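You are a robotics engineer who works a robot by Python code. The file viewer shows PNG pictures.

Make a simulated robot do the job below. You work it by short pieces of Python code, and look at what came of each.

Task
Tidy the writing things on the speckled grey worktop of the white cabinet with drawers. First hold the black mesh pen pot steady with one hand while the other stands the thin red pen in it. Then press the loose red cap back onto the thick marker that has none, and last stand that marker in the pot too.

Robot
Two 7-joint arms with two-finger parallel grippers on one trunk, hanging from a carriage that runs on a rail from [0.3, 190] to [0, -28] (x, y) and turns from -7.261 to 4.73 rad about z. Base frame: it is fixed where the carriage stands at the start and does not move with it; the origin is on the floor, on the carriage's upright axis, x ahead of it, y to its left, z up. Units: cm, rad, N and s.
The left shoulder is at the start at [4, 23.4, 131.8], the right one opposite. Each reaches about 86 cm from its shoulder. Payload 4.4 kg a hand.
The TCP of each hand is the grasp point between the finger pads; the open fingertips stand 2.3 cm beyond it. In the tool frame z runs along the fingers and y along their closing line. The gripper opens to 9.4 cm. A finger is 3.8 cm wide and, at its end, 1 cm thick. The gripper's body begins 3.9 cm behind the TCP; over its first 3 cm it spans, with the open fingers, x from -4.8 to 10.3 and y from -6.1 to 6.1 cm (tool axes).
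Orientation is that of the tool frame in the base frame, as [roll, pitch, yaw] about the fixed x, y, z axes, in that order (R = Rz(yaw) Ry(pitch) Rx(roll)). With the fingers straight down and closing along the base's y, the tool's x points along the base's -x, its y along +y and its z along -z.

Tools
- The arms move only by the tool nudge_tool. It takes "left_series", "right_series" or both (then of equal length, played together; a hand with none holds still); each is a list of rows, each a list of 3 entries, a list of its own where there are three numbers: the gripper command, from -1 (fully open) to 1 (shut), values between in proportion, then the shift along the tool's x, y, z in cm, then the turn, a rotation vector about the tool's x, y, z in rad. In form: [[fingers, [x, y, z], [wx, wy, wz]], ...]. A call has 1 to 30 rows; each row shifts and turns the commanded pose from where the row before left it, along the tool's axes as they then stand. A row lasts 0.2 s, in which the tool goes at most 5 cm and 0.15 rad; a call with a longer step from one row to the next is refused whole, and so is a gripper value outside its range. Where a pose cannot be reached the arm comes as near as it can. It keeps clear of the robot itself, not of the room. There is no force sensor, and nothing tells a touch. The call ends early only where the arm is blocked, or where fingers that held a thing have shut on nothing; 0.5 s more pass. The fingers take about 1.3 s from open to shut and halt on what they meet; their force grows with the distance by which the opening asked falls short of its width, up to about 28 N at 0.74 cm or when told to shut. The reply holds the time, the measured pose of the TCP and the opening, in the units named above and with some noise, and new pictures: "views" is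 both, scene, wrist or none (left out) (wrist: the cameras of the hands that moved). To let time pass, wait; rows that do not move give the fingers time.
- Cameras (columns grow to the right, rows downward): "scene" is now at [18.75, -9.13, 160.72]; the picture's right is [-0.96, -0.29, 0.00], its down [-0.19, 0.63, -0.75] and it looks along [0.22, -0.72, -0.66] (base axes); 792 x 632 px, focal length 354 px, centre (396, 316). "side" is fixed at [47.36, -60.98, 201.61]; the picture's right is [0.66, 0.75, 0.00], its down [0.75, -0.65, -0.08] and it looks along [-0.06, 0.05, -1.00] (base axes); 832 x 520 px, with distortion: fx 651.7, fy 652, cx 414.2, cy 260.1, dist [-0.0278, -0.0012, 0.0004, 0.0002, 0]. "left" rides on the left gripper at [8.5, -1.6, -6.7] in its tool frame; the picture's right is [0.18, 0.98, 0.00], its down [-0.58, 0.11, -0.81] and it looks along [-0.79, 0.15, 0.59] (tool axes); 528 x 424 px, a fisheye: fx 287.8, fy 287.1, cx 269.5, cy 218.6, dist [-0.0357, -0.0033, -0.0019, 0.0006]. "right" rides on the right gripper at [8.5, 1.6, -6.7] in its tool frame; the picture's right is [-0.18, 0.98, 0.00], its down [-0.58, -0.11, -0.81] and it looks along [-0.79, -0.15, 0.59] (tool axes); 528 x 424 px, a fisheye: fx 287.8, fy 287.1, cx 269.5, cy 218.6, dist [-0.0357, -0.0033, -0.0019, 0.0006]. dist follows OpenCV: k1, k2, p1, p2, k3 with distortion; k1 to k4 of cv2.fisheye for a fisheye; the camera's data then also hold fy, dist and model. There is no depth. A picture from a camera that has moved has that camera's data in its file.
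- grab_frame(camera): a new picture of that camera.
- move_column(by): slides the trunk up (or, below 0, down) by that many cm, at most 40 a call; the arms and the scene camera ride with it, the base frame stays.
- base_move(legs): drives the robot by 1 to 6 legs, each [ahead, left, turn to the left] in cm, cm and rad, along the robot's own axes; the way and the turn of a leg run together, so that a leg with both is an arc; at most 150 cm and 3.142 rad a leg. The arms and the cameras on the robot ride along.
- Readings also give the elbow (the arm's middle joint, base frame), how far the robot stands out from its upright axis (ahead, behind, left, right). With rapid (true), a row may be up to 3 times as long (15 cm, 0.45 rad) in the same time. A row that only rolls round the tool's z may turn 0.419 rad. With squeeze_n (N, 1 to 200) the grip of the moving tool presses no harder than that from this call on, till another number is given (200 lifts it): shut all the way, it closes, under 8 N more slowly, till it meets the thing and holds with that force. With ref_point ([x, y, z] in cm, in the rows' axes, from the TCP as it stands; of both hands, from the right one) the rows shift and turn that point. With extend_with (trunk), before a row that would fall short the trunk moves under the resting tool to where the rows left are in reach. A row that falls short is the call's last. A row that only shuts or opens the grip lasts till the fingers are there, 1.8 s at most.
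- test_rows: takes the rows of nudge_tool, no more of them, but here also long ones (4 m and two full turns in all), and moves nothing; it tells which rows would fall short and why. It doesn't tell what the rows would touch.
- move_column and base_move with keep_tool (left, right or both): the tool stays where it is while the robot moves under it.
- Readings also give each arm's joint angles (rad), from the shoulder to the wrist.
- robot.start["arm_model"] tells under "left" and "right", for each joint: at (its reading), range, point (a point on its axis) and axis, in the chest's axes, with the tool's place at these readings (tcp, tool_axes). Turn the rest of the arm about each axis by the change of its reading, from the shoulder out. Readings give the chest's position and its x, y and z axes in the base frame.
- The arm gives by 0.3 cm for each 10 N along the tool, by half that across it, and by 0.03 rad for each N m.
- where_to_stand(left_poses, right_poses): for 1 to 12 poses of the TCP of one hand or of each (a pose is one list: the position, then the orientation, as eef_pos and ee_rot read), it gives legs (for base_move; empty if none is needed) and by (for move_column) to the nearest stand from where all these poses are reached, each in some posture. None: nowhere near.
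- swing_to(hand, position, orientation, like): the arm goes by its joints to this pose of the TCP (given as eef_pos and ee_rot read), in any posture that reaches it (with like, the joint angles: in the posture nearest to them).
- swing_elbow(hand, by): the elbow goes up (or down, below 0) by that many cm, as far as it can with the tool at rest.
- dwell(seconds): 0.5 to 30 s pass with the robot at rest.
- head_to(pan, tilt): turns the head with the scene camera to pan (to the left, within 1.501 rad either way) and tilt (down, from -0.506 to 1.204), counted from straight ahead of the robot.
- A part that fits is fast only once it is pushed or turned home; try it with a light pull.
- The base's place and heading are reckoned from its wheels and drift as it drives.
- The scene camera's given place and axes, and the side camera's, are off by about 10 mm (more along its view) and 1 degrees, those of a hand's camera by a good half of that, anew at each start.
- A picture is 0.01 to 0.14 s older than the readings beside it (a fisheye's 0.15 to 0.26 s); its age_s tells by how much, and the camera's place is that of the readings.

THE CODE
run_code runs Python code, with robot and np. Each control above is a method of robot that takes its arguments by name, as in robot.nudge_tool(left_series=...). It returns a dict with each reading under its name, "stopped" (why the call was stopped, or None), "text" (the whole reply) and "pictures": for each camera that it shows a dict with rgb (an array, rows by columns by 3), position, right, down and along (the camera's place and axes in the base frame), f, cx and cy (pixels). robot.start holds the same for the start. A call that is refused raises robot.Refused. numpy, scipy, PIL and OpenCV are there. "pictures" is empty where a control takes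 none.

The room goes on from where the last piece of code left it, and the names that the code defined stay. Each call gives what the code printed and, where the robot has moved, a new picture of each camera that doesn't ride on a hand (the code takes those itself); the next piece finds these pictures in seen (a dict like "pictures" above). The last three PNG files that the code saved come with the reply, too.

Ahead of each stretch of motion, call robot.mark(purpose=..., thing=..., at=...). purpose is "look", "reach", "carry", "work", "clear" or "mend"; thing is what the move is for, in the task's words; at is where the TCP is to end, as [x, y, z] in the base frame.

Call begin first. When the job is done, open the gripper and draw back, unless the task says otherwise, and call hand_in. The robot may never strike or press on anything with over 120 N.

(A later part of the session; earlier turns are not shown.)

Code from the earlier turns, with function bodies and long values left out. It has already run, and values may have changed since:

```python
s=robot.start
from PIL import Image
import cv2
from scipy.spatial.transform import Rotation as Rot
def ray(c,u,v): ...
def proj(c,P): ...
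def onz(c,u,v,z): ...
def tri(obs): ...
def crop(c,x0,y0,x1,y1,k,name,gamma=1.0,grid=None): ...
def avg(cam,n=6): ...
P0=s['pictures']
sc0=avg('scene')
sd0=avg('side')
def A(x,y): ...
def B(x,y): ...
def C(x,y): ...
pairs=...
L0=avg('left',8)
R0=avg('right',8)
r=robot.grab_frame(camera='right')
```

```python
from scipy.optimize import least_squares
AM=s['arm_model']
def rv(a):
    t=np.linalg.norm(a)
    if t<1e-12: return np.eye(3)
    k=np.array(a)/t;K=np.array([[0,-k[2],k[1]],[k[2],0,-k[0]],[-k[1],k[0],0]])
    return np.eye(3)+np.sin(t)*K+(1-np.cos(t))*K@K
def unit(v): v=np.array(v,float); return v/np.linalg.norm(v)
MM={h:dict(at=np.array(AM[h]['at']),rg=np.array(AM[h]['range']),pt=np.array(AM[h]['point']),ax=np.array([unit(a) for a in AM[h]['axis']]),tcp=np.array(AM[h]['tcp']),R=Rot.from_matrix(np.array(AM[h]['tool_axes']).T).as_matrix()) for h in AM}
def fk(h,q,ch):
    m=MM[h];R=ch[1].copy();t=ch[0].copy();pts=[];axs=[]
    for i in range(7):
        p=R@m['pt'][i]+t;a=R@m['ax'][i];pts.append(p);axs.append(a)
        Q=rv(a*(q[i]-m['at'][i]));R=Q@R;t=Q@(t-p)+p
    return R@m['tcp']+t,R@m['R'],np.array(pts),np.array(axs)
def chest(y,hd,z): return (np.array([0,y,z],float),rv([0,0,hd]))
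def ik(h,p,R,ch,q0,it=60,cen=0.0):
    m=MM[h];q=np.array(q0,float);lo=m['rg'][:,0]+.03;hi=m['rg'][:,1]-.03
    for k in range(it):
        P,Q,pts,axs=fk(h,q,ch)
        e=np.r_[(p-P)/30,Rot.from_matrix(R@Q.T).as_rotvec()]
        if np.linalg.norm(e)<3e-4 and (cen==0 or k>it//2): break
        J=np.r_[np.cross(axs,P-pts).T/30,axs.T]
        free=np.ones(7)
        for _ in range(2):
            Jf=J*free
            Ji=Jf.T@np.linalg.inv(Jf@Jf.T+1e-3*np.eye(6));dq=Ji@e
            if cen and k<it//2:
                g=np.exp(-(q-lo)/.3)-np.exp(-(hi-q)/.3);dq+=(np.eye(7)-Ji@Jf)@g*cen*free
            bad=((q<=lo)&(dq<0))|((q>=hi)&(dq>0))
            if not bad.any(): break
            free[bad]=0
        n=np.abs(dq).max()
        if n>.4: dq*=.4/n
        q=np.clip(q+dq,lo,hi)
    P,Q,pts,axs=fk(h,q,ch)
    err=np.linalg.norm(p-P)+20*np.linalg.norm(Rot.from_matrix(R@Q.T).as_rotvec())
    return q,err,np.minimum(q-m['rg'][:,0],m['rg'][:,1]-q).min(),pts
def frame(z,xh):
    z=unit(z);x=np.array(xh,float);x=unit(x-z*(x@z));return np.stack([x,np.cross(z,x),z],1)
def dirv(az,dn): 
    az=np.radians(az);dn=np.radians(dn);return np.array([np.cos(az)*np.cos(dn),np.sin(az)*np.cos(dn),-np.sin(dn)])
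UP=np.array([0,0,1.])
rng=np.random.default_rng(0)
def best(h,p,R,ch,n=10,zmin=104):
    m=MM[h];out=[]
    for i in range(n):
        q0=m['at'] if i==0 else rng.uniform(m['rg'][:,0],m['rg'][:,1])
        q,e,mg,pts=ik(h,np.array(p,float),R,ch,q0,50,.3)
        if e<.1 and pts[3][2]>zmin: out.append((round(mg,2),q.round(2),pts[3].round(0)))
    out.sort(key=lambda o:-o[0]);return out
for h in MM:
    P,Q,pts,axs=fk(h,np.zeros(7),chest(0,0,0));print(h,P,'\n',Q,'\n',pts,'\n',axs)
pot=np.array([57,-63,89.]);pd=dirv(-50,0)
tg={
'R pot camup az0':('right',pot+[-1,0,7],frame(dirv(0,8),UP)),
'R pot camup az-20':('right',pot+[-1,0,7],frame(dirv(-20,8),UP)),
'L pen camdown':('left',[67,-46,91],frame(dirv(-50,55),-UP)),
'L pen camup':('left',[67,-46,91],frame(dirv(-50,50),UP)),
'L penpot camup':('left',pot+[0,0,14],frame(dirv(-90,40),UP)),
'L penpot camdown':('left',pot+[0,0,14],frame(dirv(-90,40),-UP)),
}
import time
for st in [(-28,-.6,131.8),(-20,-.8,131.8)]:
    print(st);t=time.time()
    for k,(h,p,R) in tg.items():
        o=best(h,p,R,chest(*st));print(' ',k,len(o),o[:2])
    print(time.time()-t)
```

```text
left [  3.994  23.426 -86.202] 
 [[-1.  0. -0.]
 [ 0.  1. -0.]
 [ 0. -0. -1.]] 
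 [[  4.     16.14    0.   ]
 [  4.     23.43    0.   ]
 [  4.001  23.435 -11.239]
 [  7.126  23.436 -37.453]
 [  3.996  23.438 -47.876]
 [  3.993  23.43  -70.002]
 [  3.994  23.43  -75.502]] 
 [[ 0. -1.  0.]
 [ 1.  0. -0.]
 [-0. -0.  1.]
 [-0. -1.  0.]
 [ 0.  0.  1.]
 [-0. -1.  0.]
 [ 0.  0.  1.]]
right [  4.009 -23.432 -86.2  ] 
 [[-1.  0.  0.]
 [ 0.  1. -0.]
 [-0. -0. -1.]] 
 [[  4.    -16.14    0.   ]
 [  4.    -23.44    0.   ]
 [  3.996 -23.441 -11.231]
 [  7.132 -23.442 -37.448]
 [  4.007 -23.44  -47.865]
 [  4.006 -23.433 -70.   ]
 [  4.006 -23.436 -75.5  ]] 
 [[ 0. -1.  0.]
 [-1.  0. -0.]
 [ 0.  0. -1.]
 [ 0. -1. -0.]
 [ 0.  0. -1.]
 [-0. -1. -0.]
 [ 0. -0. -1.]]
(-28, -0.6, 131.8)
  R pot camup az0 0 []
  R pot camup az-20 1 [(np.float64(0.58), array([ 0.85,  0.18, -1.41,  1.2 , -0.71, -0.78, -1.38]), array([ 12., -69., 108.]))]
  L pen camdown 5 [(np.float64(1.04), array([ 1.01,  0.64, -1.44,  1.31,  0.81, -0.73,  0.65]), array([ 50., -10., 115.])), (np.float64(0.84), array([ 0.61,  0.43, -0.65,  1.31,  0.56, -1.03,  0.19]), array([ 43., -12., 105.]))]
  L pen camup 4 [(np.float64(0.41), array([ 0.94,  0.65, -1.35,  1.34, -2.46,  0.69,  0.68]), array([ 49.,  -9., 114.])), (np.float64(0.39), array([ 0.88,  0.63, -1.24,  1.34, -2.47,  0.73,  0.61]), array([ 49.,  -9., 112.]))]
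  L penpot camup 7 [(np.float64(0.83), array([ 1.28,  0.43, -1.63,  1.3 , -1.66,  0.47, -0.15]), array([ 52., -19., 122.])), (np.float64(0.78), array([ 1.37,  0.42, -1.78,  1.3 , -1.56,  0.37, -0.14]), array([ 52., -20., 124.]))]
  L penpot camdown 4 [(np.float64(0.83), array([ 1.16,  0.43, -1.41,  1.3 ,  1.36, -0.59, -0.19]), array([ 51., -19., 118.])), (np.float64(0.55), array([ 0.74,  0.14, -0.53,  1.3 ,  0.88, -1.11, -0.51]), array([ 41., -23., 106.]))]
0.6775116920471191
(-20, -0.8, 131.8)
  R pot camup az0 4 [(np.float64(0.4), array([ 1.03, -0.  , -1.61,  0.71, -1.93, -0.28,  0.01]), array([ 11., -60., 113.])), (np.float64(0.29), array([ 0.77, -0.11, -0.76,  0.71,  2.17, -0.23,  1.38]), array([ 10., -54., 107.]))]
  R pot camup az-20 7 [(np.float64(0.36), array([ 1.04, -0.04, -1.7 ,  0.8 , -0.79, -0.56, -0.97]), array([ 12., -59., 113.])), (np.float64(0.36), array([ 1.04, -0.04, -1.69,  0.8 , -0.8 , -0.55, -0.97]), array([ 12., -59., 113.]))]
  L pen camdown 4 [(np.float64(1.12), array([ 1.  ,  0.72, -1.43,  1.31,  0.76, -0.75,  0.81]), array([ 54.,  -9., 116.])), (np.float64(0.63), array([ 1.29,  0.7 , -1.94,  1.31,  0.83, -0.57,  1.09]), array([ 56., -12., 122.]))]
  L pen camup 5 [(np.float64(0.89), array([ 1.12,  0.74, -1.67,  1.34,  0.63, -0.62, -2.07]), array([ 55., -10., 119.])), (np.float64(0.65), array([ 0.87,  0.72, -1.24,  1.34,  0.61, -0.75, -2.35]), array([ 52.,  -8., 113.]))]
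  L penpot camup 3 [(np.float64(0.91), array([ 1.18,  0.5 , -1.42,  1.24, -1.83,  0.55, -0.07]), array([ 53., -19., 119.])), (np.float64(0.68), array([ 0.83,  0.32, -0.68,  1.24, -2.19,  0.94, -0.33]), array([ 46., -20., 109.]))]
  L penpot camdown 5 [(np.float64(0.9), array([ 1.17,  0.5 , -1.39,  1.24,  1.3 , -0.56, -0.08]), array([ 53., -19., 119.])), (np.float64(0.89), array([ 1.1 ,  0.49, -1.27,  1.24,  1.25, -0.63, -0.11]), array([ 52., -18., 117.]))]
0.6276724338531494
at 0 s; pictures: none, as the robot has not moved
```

```python
tg={
'R pot':('right',pot+[-1,0,7],frame(dirv(-8,8),UP)),
'R prepot':('right',pot+[-12,1.5,9],frame(dirv(-8,8),UP)),
'R marker':('right',[11,-54.5,91.5],frame(-UP,[-1,0,0])),
'R cap20':('right',[28,-58,104],frame(dirv(20,0),UP)),
'R cap45':('right',[28,-58,104],frame(dirv(45,0),UP)),
'R cap45t':('right',[28,-58,104],frame(dirv(60,35),UP)),
'L pen':('left',[68,-47,91.5],frame(dirv(-50,75),-UP)),
'L penpot':('left',pot+[0,1,12],frame(dirv(-120,30),UP)),
'L penpot cd':('left',pot+[0,1,12],frame(dirv(-120,30),-UP)),
'L cap':('left',[26,-62,93],frame(-UP,[-1,0,0])),
'L capping':('left',[29,-57,118],frame(-UP,dirv(135,0))),
'L abovepot':('left',pot+[0,0,27],frame(-UP,dirv(135,0))),
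'L inpot':('left',pot+[0,0,14],frame(-UP,dirv(135,0))),
}
for st in [(-20,-.8,131.8),(-20,-.65,131.8),(-16,-.6,131.8)]:
    print(st)
    for k,(h,p,R) in tg.items():
        o=best(h,p,R,chest(*st),n=24)
        a=[x for x in o if x[1][5]<0][:1]+[x for x in o if x[1][5]>0][:1]
        print(' ',k,len(o),*[f'\n      {x[0]} {x[1]} {x[2]}' for x in a])
```

```text
(-20, -0.8, 131.8)
  R pot 11 
      0.39 [ 1.09 -0.01 -1.78  0.77 -1.18 -0.4  -0.54] [ 11. -60. 114.] 
      0.38 [ 0.88 -0.03 -1.23  0.77  1.58  0.17  2.43] [  9. -58. 109.]
  R prepot 3 
      0.75 [ 0.84  0.35 -1.39  1.43 -0.73 -0.41 -1.45] [ -2. -66. 108.]
  R marker 5 
      0.33 [ 1.17  0.75 -1.93  2.19  0.94 -1.26  0.8 ] [-12. -75. 119.] 
      0.33 [ 0.98  0.78 -1.71  2.19 -2.24  1.39 -2.44] [-15. -73. 115.]
  R cap20 7 
      0.6 [ 0.41  0.68 -0.89  1.91  2.12 -0.26  1.77] [-20. -64. 105.] 
      0.6 [ 0.46  0.72 -0.96  1.91 -0.85  0.22 -1.51] [-20. -66. 106.]
  R cap45 3 
      0.38 [ 1.39  0.67 -2.15  1.69 -2.48 -0.76  0.49] [ -8. -76. 125.] 
      0.82 [ 1.01  0.76 -1.58  1.69  0.    0.65 -2.15] [-14. -73. 116.]
  R cap45t 8 
      0.78 [ 1.12  0.71 -1.47  1.74  2.08 -0.88  1.95] [-11. -74. 119.] 
      0.78 [ 1.28  0.7  -1.7   1.74 -0.89  0.76 -1.3 ] [ -9. -75. 123.]
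  L pen 16 
      0.99 [ 1.13  0.59 -1.47  1.04  1.2  -1.02  0.45] [ 53. -15. 118.] 
      0.36 [ 1.28  0.58 -1.81  1.04 -1.72  0.87 -2.64] [ 54. -17. 122.]
  L penpot 15 
      0.78 [ 1.01  0.38 -1.    0.88  1.96 -0.96  1.84] [ 49. -21. 114.] 
      0.81 [ 1.08  0.41 -1.22  0.88 -0.96  0.88 -1.35] [ 51. -21. 116.]
  L penpot cd 17 
      0.79 [ 1.05  0.4  -1.12  0.88  2.07 -0.91 -1.32] [ 50. -21. 115.] 
      0.83 [ 1.24  0.43 -1.63  0.88 -0.52  0.76  1.62] [ 52. -22. 120.]
  L cap 8 
      0.38 [ 1.15 -0.02 -1.65  1.27  1.18 -1.39  2.14] [ 41. -34. 116.] 
      0.38 [ 1.11 -0.02 -1.58  1.27 -2.02  1.43 -1.03] [ 40. -33. 115.]
  L capping 4 
      0.57 [ 1.75  0.18 -1.72  1.69  1.74 -1.43  1.5 ] [ 48. -31. 138.] 
      0.57 [ 1.81  0.17 -1.78  1.69 -1.36  1.38 -1.65] [ 47. -31. 140.]
  L abovepot 10 
      0.53 [ 1.69  0.13 -1.93  0.72  1.91 -1.44  0.56] [ 47. -32. 135.] 
      0.45 [ 1.59  0.15 -1.62  0.72 -1.52  1.56 -2.56] [ 47. -32. 132.]
  L inpot 14 
      0.49 [ 1.36  0.09 -1.5   0.58  1.41 -1.43  0.51] [ 45. -33. 124.] 
      0.38 [ 1.4   0.09 -1.65  0.58 -1.59  1.38 -2.63] [ 45. -33. 125.]
(-20, -0.65, 131.8)
  R pot 7 
      0.59 [ 0.8   0.18 -1.12  1.02 -1.   -0.22 -1.31] [  9. -61. 107.] 
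      0.63 [ 0.98  0.23 -1.53  1.02  2.14  0.41  2.21] [ 10. -64. 111.]
  R prepot 2 
      0.49 [ 1.08  0.52 -1.78  1.56  2.37  0.71  2.08] [  3. -72. 115.]
  R marker 5 
      0.24 [ 0.47  0.89 -1.16  2.28  0.77 -1.58  0.58] [-17. -71. 110.] 
      0.24 [ 1.03  0.92 -1.83  2.28 -2.29  1.3  -2.29] [-11. -76. 118.]
  R cap20 8 
      0.5 [ 0.22  0.8  -0.72  2.01  2.19 -0.2   1.7 ] [-20. -66. 106.] 
      0.5 [ 0.3   0.86 -0.83  2.01 -0.54  0.14 -1.82] [-19. -68. 107.]
  R cap45 9 
      0.6 [ 0.3   0.71 -0.61  1.81  2.26 -0.82  1.66] [-16. -66. 104.] 
      0.7 [ 0.7   0.92 -1.23  1.81 -0.22  0.61 -2.  ] [-14. -74. 113.]
  R cap45t 12 
      0.65 [ 0.48  0.64 -0.58  1.87  1.62 -1.34  2.15] [-10. -68. 106.] 
      0.65 [ 0.75  0.84 -1.01  1.87 -1.3   1.02 -1.05] [-11. -74. 113.]
  L pen 18 
      0.72 [ 1.14  0.32 -1.42  0.78  1.19 -1.04  0.28] [ 49. -17. 117.] 
      0.18 [ 1.3   0.3  -1.88  0.78 -1.57  0.87 -2.82] [ 50. -18. 121.]
  L penpot 13 
      0.46 [ 1.09  0.06 -0.9   0.5   1.86 -1.1   1.67] [ 44. -25. 116.] 
      0.46 [ 1.14  0.09 -1.14  0.5  -1.03  1.04 -1.5 ] [ 45. -24. 117.]
  L penpot cd 17 
      0.46 [ 1.11  0.07 -0.98  0.5   1.95 -1.08 -1.48] [ 45. -25. 117.] 
      0.46 [ 1.18  0.1  -1.32  0.5  -0.84  1.    1.61] [ 46. -24. 118.]
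  L cap 4 
      0.2 [ 1.12 -0.2  -1.64  1.1   1.17 -1.4   2.  ] [ 37. -32. 116.]
  L capping 9 
      0.41 [ 1.66  0.01 -1.61  1.55  1.66 -1.54  1.4 ] [ 45. -29. 135.] 
      0.41 [ 1.67  0.01 -1.62  1.55 -1.47  1.52 -1.74] [ 45. -29. 135.]
  L abovepot 0
  L inpot 0
(-16, -0.6, 131.8)
  R pot 7 
      0.72 [ 1.02  0.32 -1.58  0.99 -1.1  -0.41 -0.74] [ 11. -62. 113.] 
      0.7 [ 0.87  0.29 -1.23  0.99  1.96  0.24  2.17] [  9. -60. 109.]
  R prepot 10 
      0.97 [ 0.82  0.62 -1.37  1.54 -0.8  -0.48 -1.28] [ -1. -67. 110.] 
      0.56 [ 0.99  0.63 -1.63  1.54  2.31  0.6   2.07] [  1. -69. 114.]
  R marker 2 
      0.26 [ 0.49  1.02 -1.16  2.25  0.83 -1.47  0.55] [-18. -69. 113.]
  R cap20 12 
      0.55 [ 0.1   0.79 -0.48  1.96  2.17 -0.35  1.72] [-20. -62. 105.] 
      0.55 [ 0.27  0.95 -0.77  1.96 -0.19  0.22 -2.11] [-19. -66. 110.]
  R cap45 5 
      0.54 [ 0.26  0.75 -0.49  1.75  2.32 -0.91  1.62] [-16. -63. 105.] 
      0.77 [ 0.4   0.88 -0.76  1.75 -0.56  0.79 -1.71] [-16. -67. 109.]
  R cap45t 13 
      0.71 [ 0.98  0.99 -1.31  1.81  2.11 -0.89  1.89] [-11. -73. 120.] 
      0.71 [ 0.97  0.99 -1.3   1.81 -1.03  0.89 -1.25] [-11. -73. 120.]
  L pen 0
  L penpot 0
  L penpot cd 0
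  L cap 0
  L capping 12 
      0.25 [ 1.64 -0.16 -1.59  1.31  1.64 -1.56  1.28] [ 42. -27. 134.] 
      0.24 [ 1.71 -0.16 -1.68  1.31 -1.41  1.48 -1.87] [ 41. -27. 136.]
  L abovepot 0
  L inpot 0
at 0 s; pictures: none, as the robot has not moved
```

```python
robot.mark(purpose='reach',thing='black mesh pen pot and thin red pen',at=[56,-63,96])
r=robot.base_move(legs=[[0,-22,-0.78]]);print(r['text'])
r=robot.head_to(pan=-0.08,tilt=1.02);print(r['text'])
S=r
sc1=avg('scene');L1=avg('left',8);R1=avg('right',8);sd1=avg('side')
crop(L1,0,0,528,424,2,'a.png',0.8)
crop(R1,0,0,528,424,2,'b.png',0.7)
```

```text
t: 2.7
left_eef_pos: [28.77, -54.25, 122.19]
left_ee_rot: [-3.142, -0.001, 2.351]
left_width: 9.41
left_joint angles: [1.482, 0.185, -1.279, 1.765, 1.534, -1.857, 1.562]
left_elbow: [48.25, -29.86, 129.03]
right_eef_pos: [-4.01, -70.5, 129.67]
right_ee_rot: [3.142, 0.001, 2.352]
right_width: 9.41
right_joint angles: [0.03, 2.023, 0.175, 2.255, 2.049, -1.438, 0.684]
right_elbow: [-35.82, -64.38, 148.56]
trunk travel left (down, up): [-45.5, 31.5]
robot x, y, heading: [-0.31, -19.79, -0.791]
stands out: [49.9, 9.4, 33.5, 65.3]
chest position: [-0.09, -19.7, 131.83]
chest axes: [[0.7019, -0.7123, -0.0001], [0.7123, 0.7019, -0.0003], [0.0003, 0.0002, 1.0]]
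head pan, tilt: [-1.278, 0.723]
cut short: leg 1
t: 4.5
left_eef_pos: [28.79, -54.27, 122.19]
left_ee_rot: [-3.141, 0.0, 2.35]
left_width: 9.41
left_joint angles: [1.482, 0.185, -1.279, 1.765, 1.534, -1.857, 1.562]
left_elbow: [48.25, -29.86, 129.03]
right_eef_pos: [-4.0, -70.51, 129.66]
right_ee_rot: [-3.141, 0.001, 2.349]
right_width: 9.41
right_joint angles: [0.03, 2.023, 0.175, 2.255, 2.049, -1.438, 0.684]
right_elbow: [-35.96, -64.38, 148.8]
trunk travel left (down, up): [-45.5, 31.5]
robot x, y, heading: [-0.31, -19.82, -0.791]
stands out: [49.9, 9.4, 33.6, 65.3]
chest position: [-0.06, -19.71, 131.83]
chest axes: [[0.7017, -0.7125, 0.0], [0.7125, 0.7017, 0.0], [0.0, 0.0, 1.0]]
head pan, tilt: [-0.08, 1.018]
at 5 s; pictures: scene, side, a.png, b.png
```

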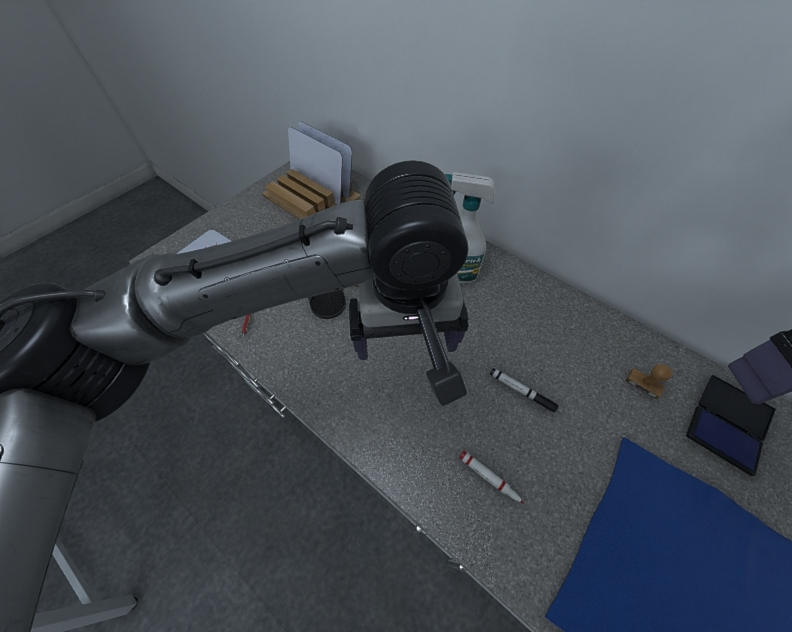

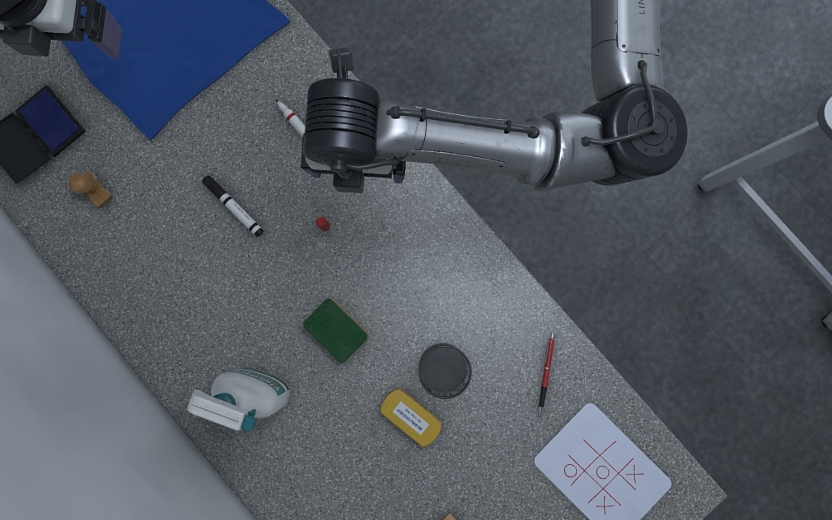

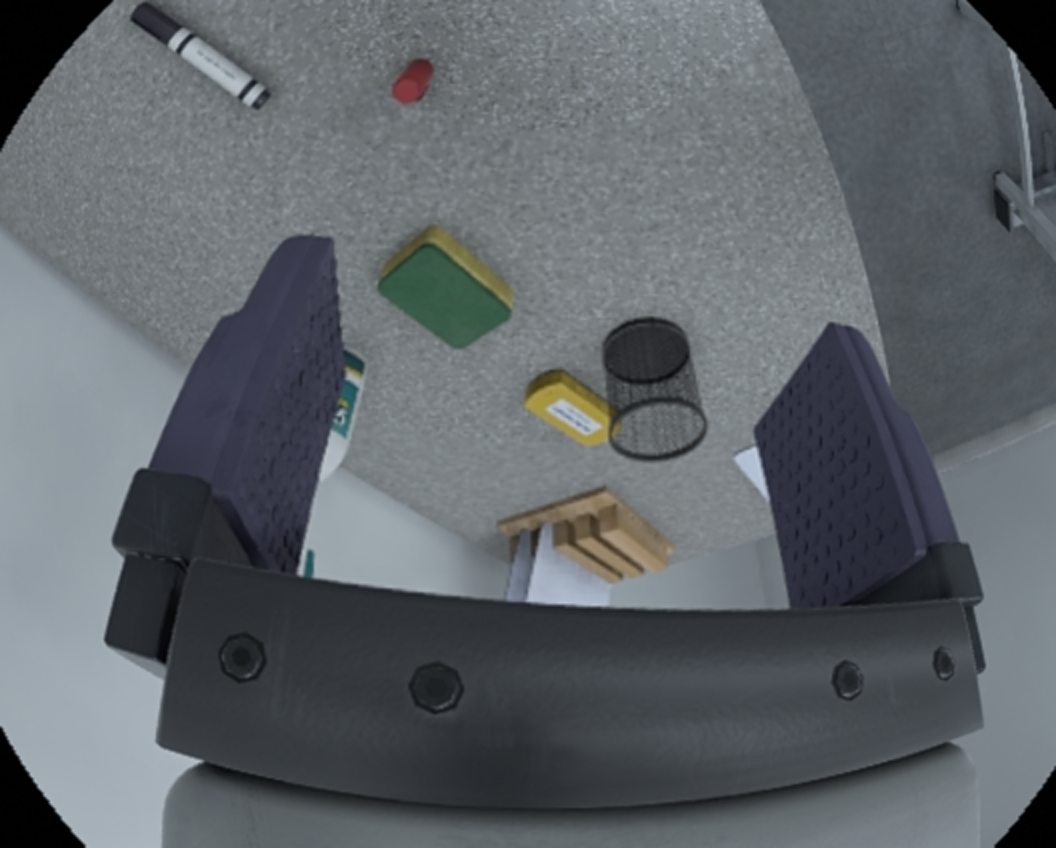

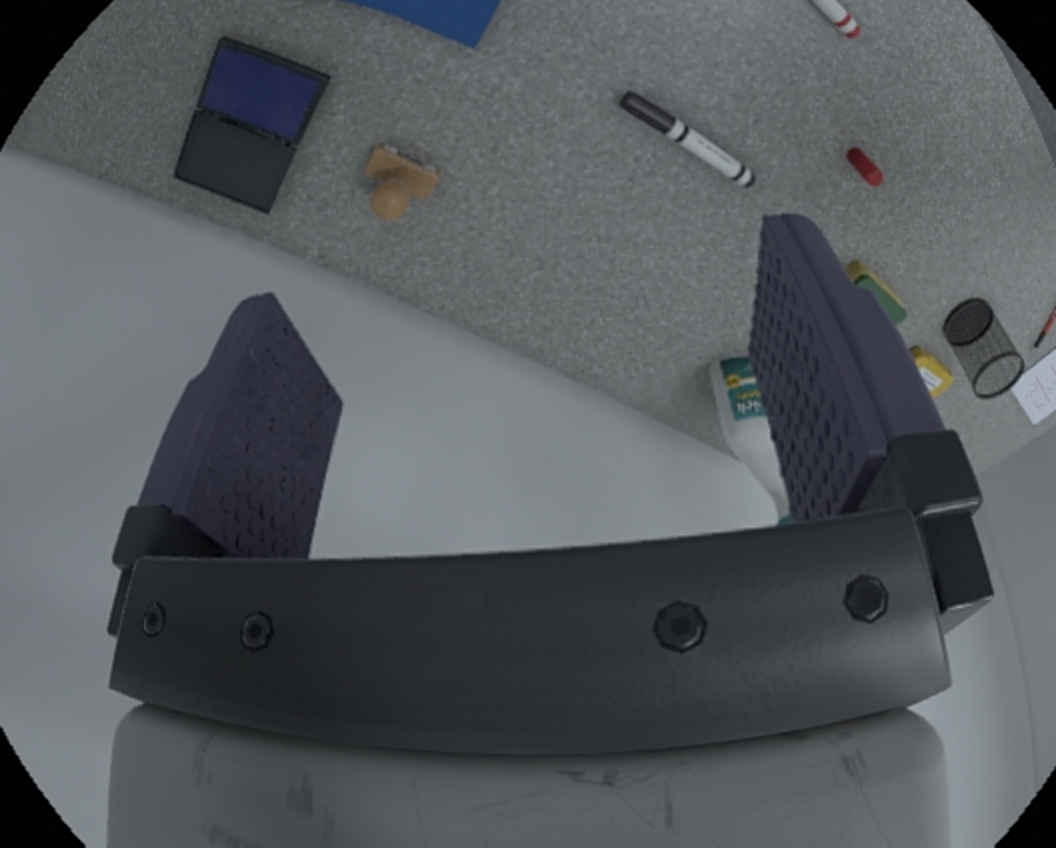

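```python
La=(L0['rgb']+L1['rgb'])/2;Ra=(R0['rgb']+R1['rgb'])/2
a=np.hstack([crop(L1,50,105,190,345,5,None,0.6,20),crop(L1,365,135,505,375,5,None,0.6,20)]);Image.fromarray(a).save('a.png')
a=np.hstack([crop(R1,50,115,190,355,5,None,0.5,20),crop(R1,365,95,505,335,5,None,0.5,20)]);Image.fromarray(a).save('b.png')
def pose(r,h): return np.array(r[h+'_eef_pos'],float),Rot.from_euler('xyz',r[h+'_ee_rot']).as_matrix()
def camR(c): return Rot.from_matrix(np.stack([c['right'],c['down'],c['along']],1)).as_matrix()
NOM={}
for h,cs in {'left':[(L0,s),(L1,S)],'right':[(R0,s),(R1,S)]}.items():
    for c,r in cs:
        p,R=pose(r,h);print(h,R.T@(c['position']-p),(R.T@camR(c)).T.ravel())
    p,R=pose(S,h)
    print(proj(cs[1][0],[p+R@np.array([x,y,2.3]) for y in(-4.705,4.705) for x in (1.9,-1.9)]))
```

```text
left [ 8.493 -1.681 -6.799] [ 0.185  0.983 -0.001 -0.581  0.109 -0.806 -0.792  0.149  0.591]
left [ 8.687 -1.727 -6.739] [ 0.184  0.983 -0.    -0.581  0.108 -0.807 -0.793  0.148  0.591]
[[163.253 125.507]
 [169.181 188.599]
 [384.856 158.427]
 [352.524 210.19 ]]
right [ 8.401  1.513 -6.776] [-0.184  0.983 -0.003 -0.579 -0.111 -0.808 -0.794 -0.147  0.59 ]
right [ 8.64   1.695 -6.67 ] [-0.183  0.983 -0.001 -0.582 -0.11  -0.806 -0.792 -0.147  0.593]
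[[153.383 159.246]
 [186.002 211.266]
 [376.489 125.892]
 [370.356 189.337]]
at 5 s; pictures: a.png, b.png
```

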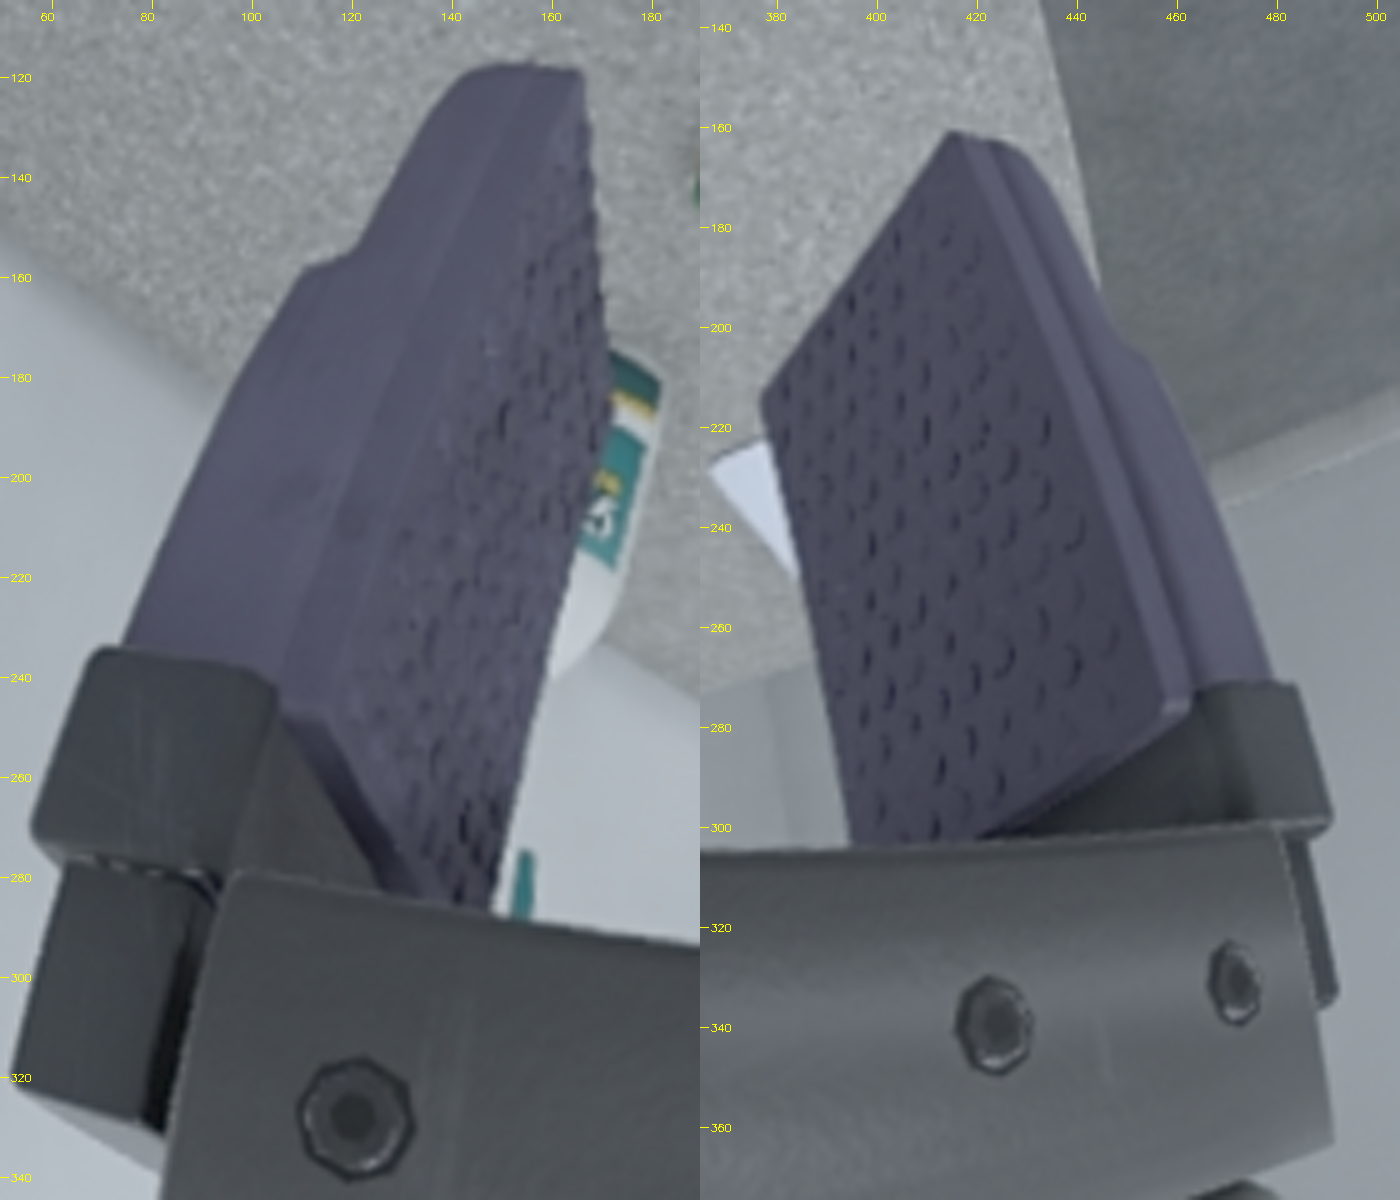

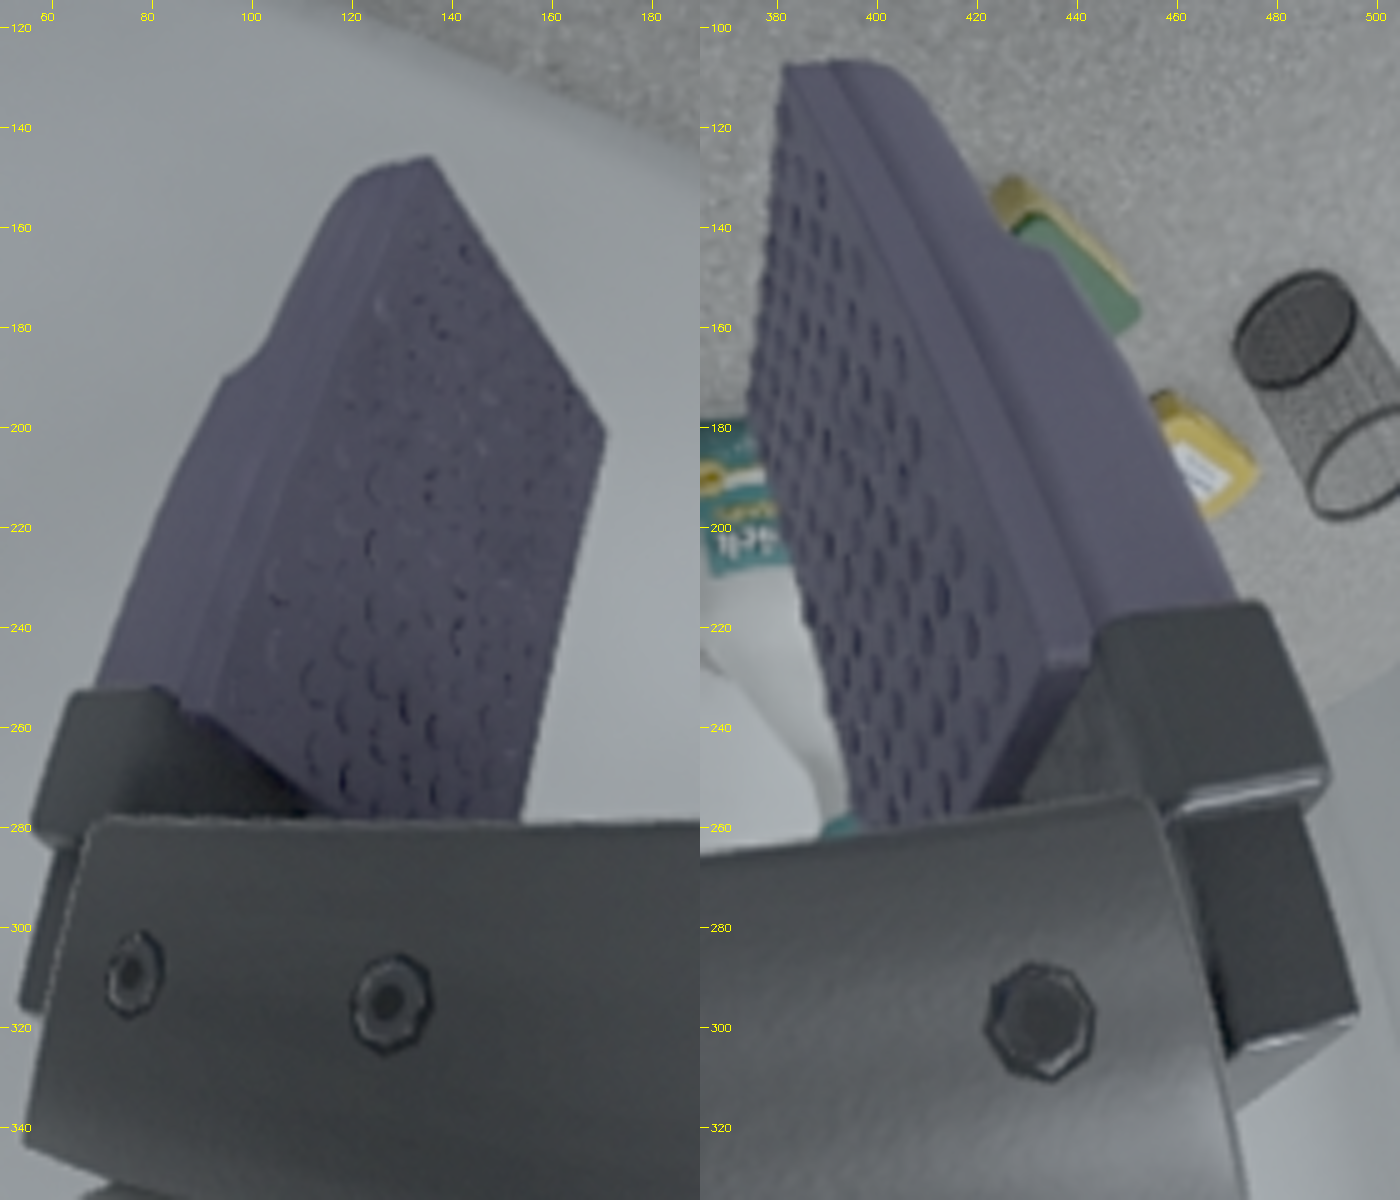

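```python
from scipy.sparse import lil_matrix
VIEWS={'sd':(sd0,'side',0),'sc0':(sc0,'scene',0),'L0':(L0,'left',0),'R0':(R0,'right',0),'sc1':(sc1,'scene',1),'L1':(L1,'left',1),'R1':(R1,'right',1)}
CAL={k:np.zeros(6) for k in ['side','scene','left','right']};DRIFT=np.zeros(3);PV={};ZT=89.
def corr(c,cam,st=1,cal=None,drift=None,pv=None):
    e=(cal or CAL)[cam];R=camR(c) if 'R' not in c else c['R'];c['R']=R
    p=np.array(c['position'])+R@e[:3];R=R@rv(e[3:])
    if st==0 and cam!='side':
        d=DRIFT if drift is None else drift;Q=rv([0,0,d[2]]);p=Q@p+[d[0],d[1],0];R=Q@R
    if pv is not None: p=p+pv[:3];R=rv(pv[3:])@R
    o=dict(c);o.update(position=p,right=R[:,0],down=R[:,1],along=R[:,2],R=R);return o
def V(n): return corr(*VIEWS[n],pv=PV.get(n))
def ortho(c,x0,x1,y0,y1,res,z=None):
    z=ZT if z is None else z
    X,Y=np.meshgrid(np.arange(x0,x1,res),np.arange(y0,y1,res))
    P=np.stack([X.ravel(),Y.ravel(),np.full(X.size,z)],1)
    uv=proj(c,P).astype(np.float32);uv[(P-c['position'])@c['along']<1]=-100
    return cv2.remap(np.array(c['rgb'],np.float32),uv[:,0].reshape(X.shape),uv[:,1].reshape(X.shape),cv2.INTER_CUBIC)
def bp(a,s1=1.0,s2=4):
    g=np.log(np.clip(a.mean(2),0,None)+10);return cv2.GaussianBlur(g,(0,0),s1)-cv2.GaussianBlur(g,(0,0),s2)
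GX,GY=np.meshgrid(np.arange(-20,100,4.),np.arange(-98,-42,4.))
GUV=proj(sd0,np.stack([GX.ravel(),GY.ravel(),np.full(GX.size,89.)],1))
g=cv2.GaussianBlur(sd0['rgb'].astype(np.float32),(0,0),2.5);ok=[]
for u,v in GUV:
    u=int(u);v=int(v);w=15
    if u<w or v<w or u>=832-w or v>=520-w: ok.append(False);continue
    p=g[v-w:v+w,u-w:u+w];ok.append(np.ptp(p.mean(2))<32 and np.ptp(p[...,0]-p[...,2])<12 and 70<p.mean()<170)
GUV=GUV[np.array(ok)];print(len(GUV))
OBS={}
EXT=(-30,110,-108,-34,.1)
def match(n,srch=35,thr=.3):
    ref=bp(ortho(V('sd'),*EXT));c=V(n);im=bp(ortho(c,*EXT));out={};w=24;ds=[]
    for i,(u,v) in enumerate(GUV):
        P=onz(V('sd'),u,v,ZT);a=int(round((P[0]-EXT[0])/.1));b=int(round((P[1]-EXT[2])/.1))
        T=ref[b-w:b+w+1,a-w:a+w+1];I=im[b-w-srch:b+w+srch+1,a-w-srch:a+w+srch+1]
        if I.shape!=(2*(w+srch)+1,)*2 or I.std()<1e-4: continue
        m=cv2.matchTemplate(I,T,cv2.TM_CCOEFF_NORMED);_,mx,_,(x,y)=cv2.minMaxLoc(m)
        if mx<thr or mx>.999 or min(x,y)<1 or max(x,y)>=2*srch: continue
        m2=m.copy();m2[max(0,y-4):y+5,max(0,x-4):x+5]=0
        if m2.max()>mx*.7: continue
        dx=x-srch+.5*(m[y,x-1]-m[y,x+1])/(m[y,x-1]-2*mx+m[y,x+1]);dy=y-srch+.5*(m[y-1,x]-m[y+1,x])/(m[y-1,x]-2*mx+m[y+1,x])
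        out[i]=proj(c,P+[dx*.1,dy*.1,0])[0];ds.append([dx*.1,dy*.1,mx])
    OBS[n]=out
    print(n,len(out),np.median(ds,0) if ds else '',np.std(ds,0) if ds else '')
for n in VIEWS:
    if n!='sd': match(n)
```

```text
193
sc0 151 [1.    0.592 0.758] [0.279 0.527 0.117]
L0 11 [ 0.758 -2.677  0.593] [0.381 0.186 0.115]
R0 91 [-0.414 -1.778  0.754] [0.598 0.648 0.154]
sc1 129 [0.257 0.332 0.841] [0.338 0.488 0.106]
L1 118 [ 1.311 -0.86   0.712] [1.208 0.996 0.134]
R1 116 [0.808 0.451 0.75 ] [1.019 0.686 0.144]
at 5 s; pictures: none, as the robot has not moved
```

```python
TOOLCAM={}
for h,sg in (('left',1),('right',-1)):
    c={k:L0[k] for k in ['f','fy','cx','cy','dist','model']}
    c.update(position=np.array([8.52,-1.64*sg,-6.73]),right=np.array([.184*sg,.983,0]),down=np.array([-.581,.109*sg,-.8065]),along=np.array([-.793,.148*sg,.591]));TOOLCAM[h]=c
GF={'tipn':[(165.9,118.5),(414.5,160.1),(135.9,145.5),(381.1,107.1)],
'tipf':[(172.3,184.5),(376.1,214.9),(171.1,200.9),(373.7,175.5)],
'rear':[(114.7,246.9),(457.5,275.9),(91.5,257.7),(433.7,225.9)],
'so':[(120.5,328.1),(471.5,330.9),(76.3,309.1),(432.5,298.7)],
'si':[(217.5,343),(423.5,339.5),(127.7,315.1),(339.5,312.5)],
'rf':[(95.9,278.3),(480.1,299.1),(68.5,277.7),(453.9,252.5)],
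'rr':[(78,370.5),(491.5,362.9),(54.1,343.1),(474.5,342.5)]}
GP=np.array([[1.9,4.7,2.3],[-1.9,4.7,2.3],[1.9,4.7,-2.3],[3,4,-4.5],[3,2.5,-4.8],[3,5,-3.9],[3,5,-6.]])
GO=np.array(list(GF.values()))
def rays(c,uv):
    K=np.array([[c['f'],0,c['cx']],[0,c.get('fy',c['f']),c['cy']],[0,0,1.]]);p=np.array(uv,float).reshape(-1,1,2);m=c.get('model')
    if m=='fisheye': q=cv2.fisheye.undistortPoints(p,K,np.array(c['dist'],float))[:,0]
    else: q=cv2.undistortPoints(p,K,np.array(c['dist'],float) if m=='radial' else np.zeros(5))[:,0]
    return np.c_[q,np.ones(len(q))]@np.stack([c['right'],c['down'],c['along']])
def onzs(c,uv,z):
    d=rays(c,uv);return c['position']+d*((z-c['position'][2])/d[:,2:3])
PAIRS={}
def ba(usegrip=True):
    global CAL,DRIFT,ZT,GP,PV
    names=[n for n in VIEWS if n!='sd'];ck=list(CAL)
    prs=[('sd',n,GUV[list(OBS[n])],np.array(list(OBS[n].values()))) for n in OBS if len(OBS[n])>2]+[(a,b,u,v) for (a,b),(u,v) in PAIRS.items() if len(u)>2]
    def un(x):
        return {k:x[6*i:6*i+6] for i,k in enumerate(ck)},x[24:27],x[27],x[28:49].reshape(7,3),{n:x[49+6*i:55+6*i] for i,n in enumerate(names)}
    def res(x,rep=False):
        cal,dr,zt,gp,pv=un(x);o=[]
        cs={n:corr(*VIEWS[n],cal=cal,drift=dr,pv=pv.get(n)) for n in VIEWS}
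        for a,b,ua,ub in prs:
            e=(onzs(cs[a],ua,zt)-onzs(cs[b],ub,zt))[:,:2]/(.06 if a=='sd' else .04)
            if rep: print(a,b,len(e),'med cm',round(np.median(np.abs(e))*(.06 if a=='sd' else .04),3),end=' | ')
            e=e.ravel();o.append(np.sign(e)*np.sqrt(2*np.log1p(e*e/2)))
        for k in ck: o.append(cal[k]/(np.array([.7,.7,1.2,.012,.012,.012])*(1 if k in('side','scene') else .55)))
        o.append(dr/[.3,.3,.005])
        for n in names: o.append(pv[n]/([.1]*3+[.002]*3))
        if usegrip:
            for j,h in enumerate(['left','right']):
                c=corr(TOOLCAM[h],h,cal=cal)
                for k,sg in enumerate([-1,1]):
                    e=proj(c,gp*[1,sg,1])-GO[:,2*j+k];o.append(e.ravel()/1.)
                    if rep: print('g',np.abs(e).max().round(1),end=' ')
        o.append([(gp[0,0]+gp[1,0])/.03,(gp[0,0]-1.9)/.15,(gp[0,2]-2.3)/.1,(gp[0,2]-gp[1,2])/.01,(gp[0,1]-gp[1,1])/.01,(gp[0,1]-gp[2,1])/.05,(gp[0,0]-gp[2,0])/.05,(gp[0,1]-4.7)/.4])
        o.append((gp-GP).ravel()/10)
        return np.concatenate(o)
    x0=np.r_[np.concatenate([CAL[k] for k in ck]),DRIFT,ZT,GP.ravel(),np.concatenate([PV.get(n,np.zeros(6)) for n in names])]
    so=least_squares(res,x0,x_scale='jac',max_nfev=60);res(so.x,True)
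    CAL,DRIFT,ZT,GP,PV=un(so.x);sd=np.sqrt(np.diag(np.linalg.inv(so.jac.T@so.jac)))
    print('\nZT',ZT,sd[27],'drift',DRIFT,'cost',so.cost)
    for i,k in enumerate(ck): print(k,CAL[k],sd[6*i:6*i+6])
    print(GP[:3])
ba(False);ba(True);print(PV,GP)
```

```text
sd sc0 151 med cm 0.008 | sd L0 11 med cm 0.015 | sd R0 91 med cm 0.01 | sd sc1 129 med cm 0.006 | sd L1 118 med cm 0.014 | sd R1 116 med cm 0.011 | 
ZT 91.69745856525608 0.43610053007178107 drift [-0.083 -0.251 -0.001] cost 170.02483071440903
side [ 0.318 -0.172  0.045  0.    -0.005  0.004] [0.234 0.331 0.506 0.001 0.001 0.003]
scene [-0.318 -0.367  0.812  0.014  0.016  0.015] [0.158 0.228 0.257 0.002 0.003 0.003]
left [-0.492 -0.205  0.694 -0.004 -0.006 -0.005] [0.162 0.248 0.268 0.002 0.003 0.002]
right [ 0.735  0.241  0.636 -0.01   0.001 -0.005] [0.221 0.243 0.253 0.001 0.003 0.002]
[[ 1.9  4.7  2.3]
 [-1.9  4.7  2.3]
 [ 1.9  4.7 -2.3]]
sd sc0 151 med cm 0.008 | sd L0 11 med cm 0.016 | sd R0 91 med cm 0.01 | sd sc1 129 med cm 0.007 | sd L1 118 med cm 0.014 | sd R1 116 med cm 0.011 | g 2.4 g 2.0 g 1.1 g 0.5 
ZT 91.2620007810328 0.2764627703556638 drift [-0.075 -0.056 -0.001] cost 180.09923337904584
side [ 0.21   0.163 -0.33  -0.    -0.005  0.005] [0.156 0.223 0.244 0.001 0.001 0.002]
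scene [-0.26  -0.502  0.872  0.014  0.017  0.016] [0.127 0.117 0.177 0.002 0.002 0.002]
left [-0.697 -0.272  0.948 -0.004 -0.007 -0.006] [0.026 0.081 0.205 0.002 0.002 0.001]
right [ 0.381  0.228  0.798 -0.01   0.001 -0.005] [0.026 0.084 0.206 0.001 0.002 0.001]
[[ 1.863  4.91   2.3  ]
 [-1.862  4.908  2.301]
 [ 1.875  4.917 -2.961]]
{'sc0': array([ 0.03 , -0.069,  0.051, -0.   ,  0.   , -0.   ]), 'L0': array([-0.002,  0.027, -0.008,  0.001, -0.   , -0.001]), 'R0': array([-0.036,  0.035,  0.06 ,  0.   ,  0.001,  0.001]), 'sc1': array([-0.051,  0.055, -0.027, -0.   , -0.   , -0.001]), 'L1': array([-0.034,  0.001, -0.006,  0.001, -0.001, -0.001]), 'R1': array([ 0.088, -0.051, -0.072, -0.002, -0.   , -0.   ])} [[ 1.863  4.91   2.3  ]
 [-1.862  4.908  2.301]
 [ 1.875  4.917 -2.961]
 [ 2.695  4.013 -5.011]
 [ 2.686  2.207 -5.007]
 [ 2.65   4.791 -4.11 ]
 [ 2.64   4.785 -6.056]]
at 5 s; pictures: none, as the robot has not moved
```

```python
for k,(a,b) in pairs.items(): print(k,*tri([(V('sc0'),*a),(V('sd'),*b)]))
from scipy.ndimage import map_coordinates
from scipy.optimize import minimize
TH=np.linspace(0,2*np.pi,120,endpoint=False)
def circ(x,y,z,r): return np.stack([x+r*np.cos(TH),y+r*np.sin(TH),np.full(len(TH),z)],1)
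def fitpot(names,x0):
    cs=[V(n) for n in names];ims=[bp(c['rgb'].astype(np.float32),.8,3) for c in cs]
    def f(x):
        t=0
        for c,im in zip(cs,ims):
            uv=proj(c,circ(*x));t+=np.clip(map_coordinates(im,[uv[:,1],uv[:,0]],order=1),-.3,.05).mean()
        return t
    o=min((minimize(f,np.array(x0)+rng.normal(0,.2,4),method='Nelder-Mead',options=dict(initial_simplex=np.array(x0)+rng.normal(0,.3,(5,4)))) for _ in range(12)),key=lambda o:o.fun)
    return o.x
p=onz(V('sd'),444.3,370.2,ZT+10)
RIM=fitpot(['sd','L1','R0','R1','sc0'],[*p,3.9]);print(RIM)
def over(c,curves,x0,y0,x1,y1,k,name=None,gamma=.7,grid=20):
    a=crop(c,x0,y0,x1,y1,k,None,gamma,grid)
    for P in curves:
        for u,v in proj(c,P):
            if abs(u)<5e3 and abs(v)<5e3: cv2.circle(a,(int((u-x0+.5)*k),int((v-y0+.5)*k)),1,(0,255,0),-1)
    if name: Image.fromarray(a).save(name)
    return a
cv=[circ(*RIM),circ(RIM[0],RIM[1],ZT+.3,RIM[3]-.1)]
Image.fromarray(np.hstack([over(V('L1'),cv,285,150,370,240,8),over(V('sd'),cv,405,325,490,415,8)])).save('a.png')
```

```text
mtip [  3.697 -54.932  92.14 ] [0.01, 0.01]
mend [ 15.684 -54.99   92.134] [0.0, 0.0]
mring [  7.589 -54.957  92.217] [0.04, 0.04]
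captop [ 25.725 -62.899  95.687] [0.02, 0.02]
bend [ 19.595 -72.103  92.103] [0.01, 0.01]
bcap [  6.221 -72.969  92.599] [0.01, 0.01]
pclick [ 64.911 -46.087  91.974] [0.0, 0.0]
pgripend [ 72.63  -55.672  91.963] [0.02, 0.02]
pgrip [ 70.554 -53.126  92.16 ] [0.01, 0.01]
[ 56.907 -63.578 100.632   3.895]
at 5 s; pictures: a.png
```

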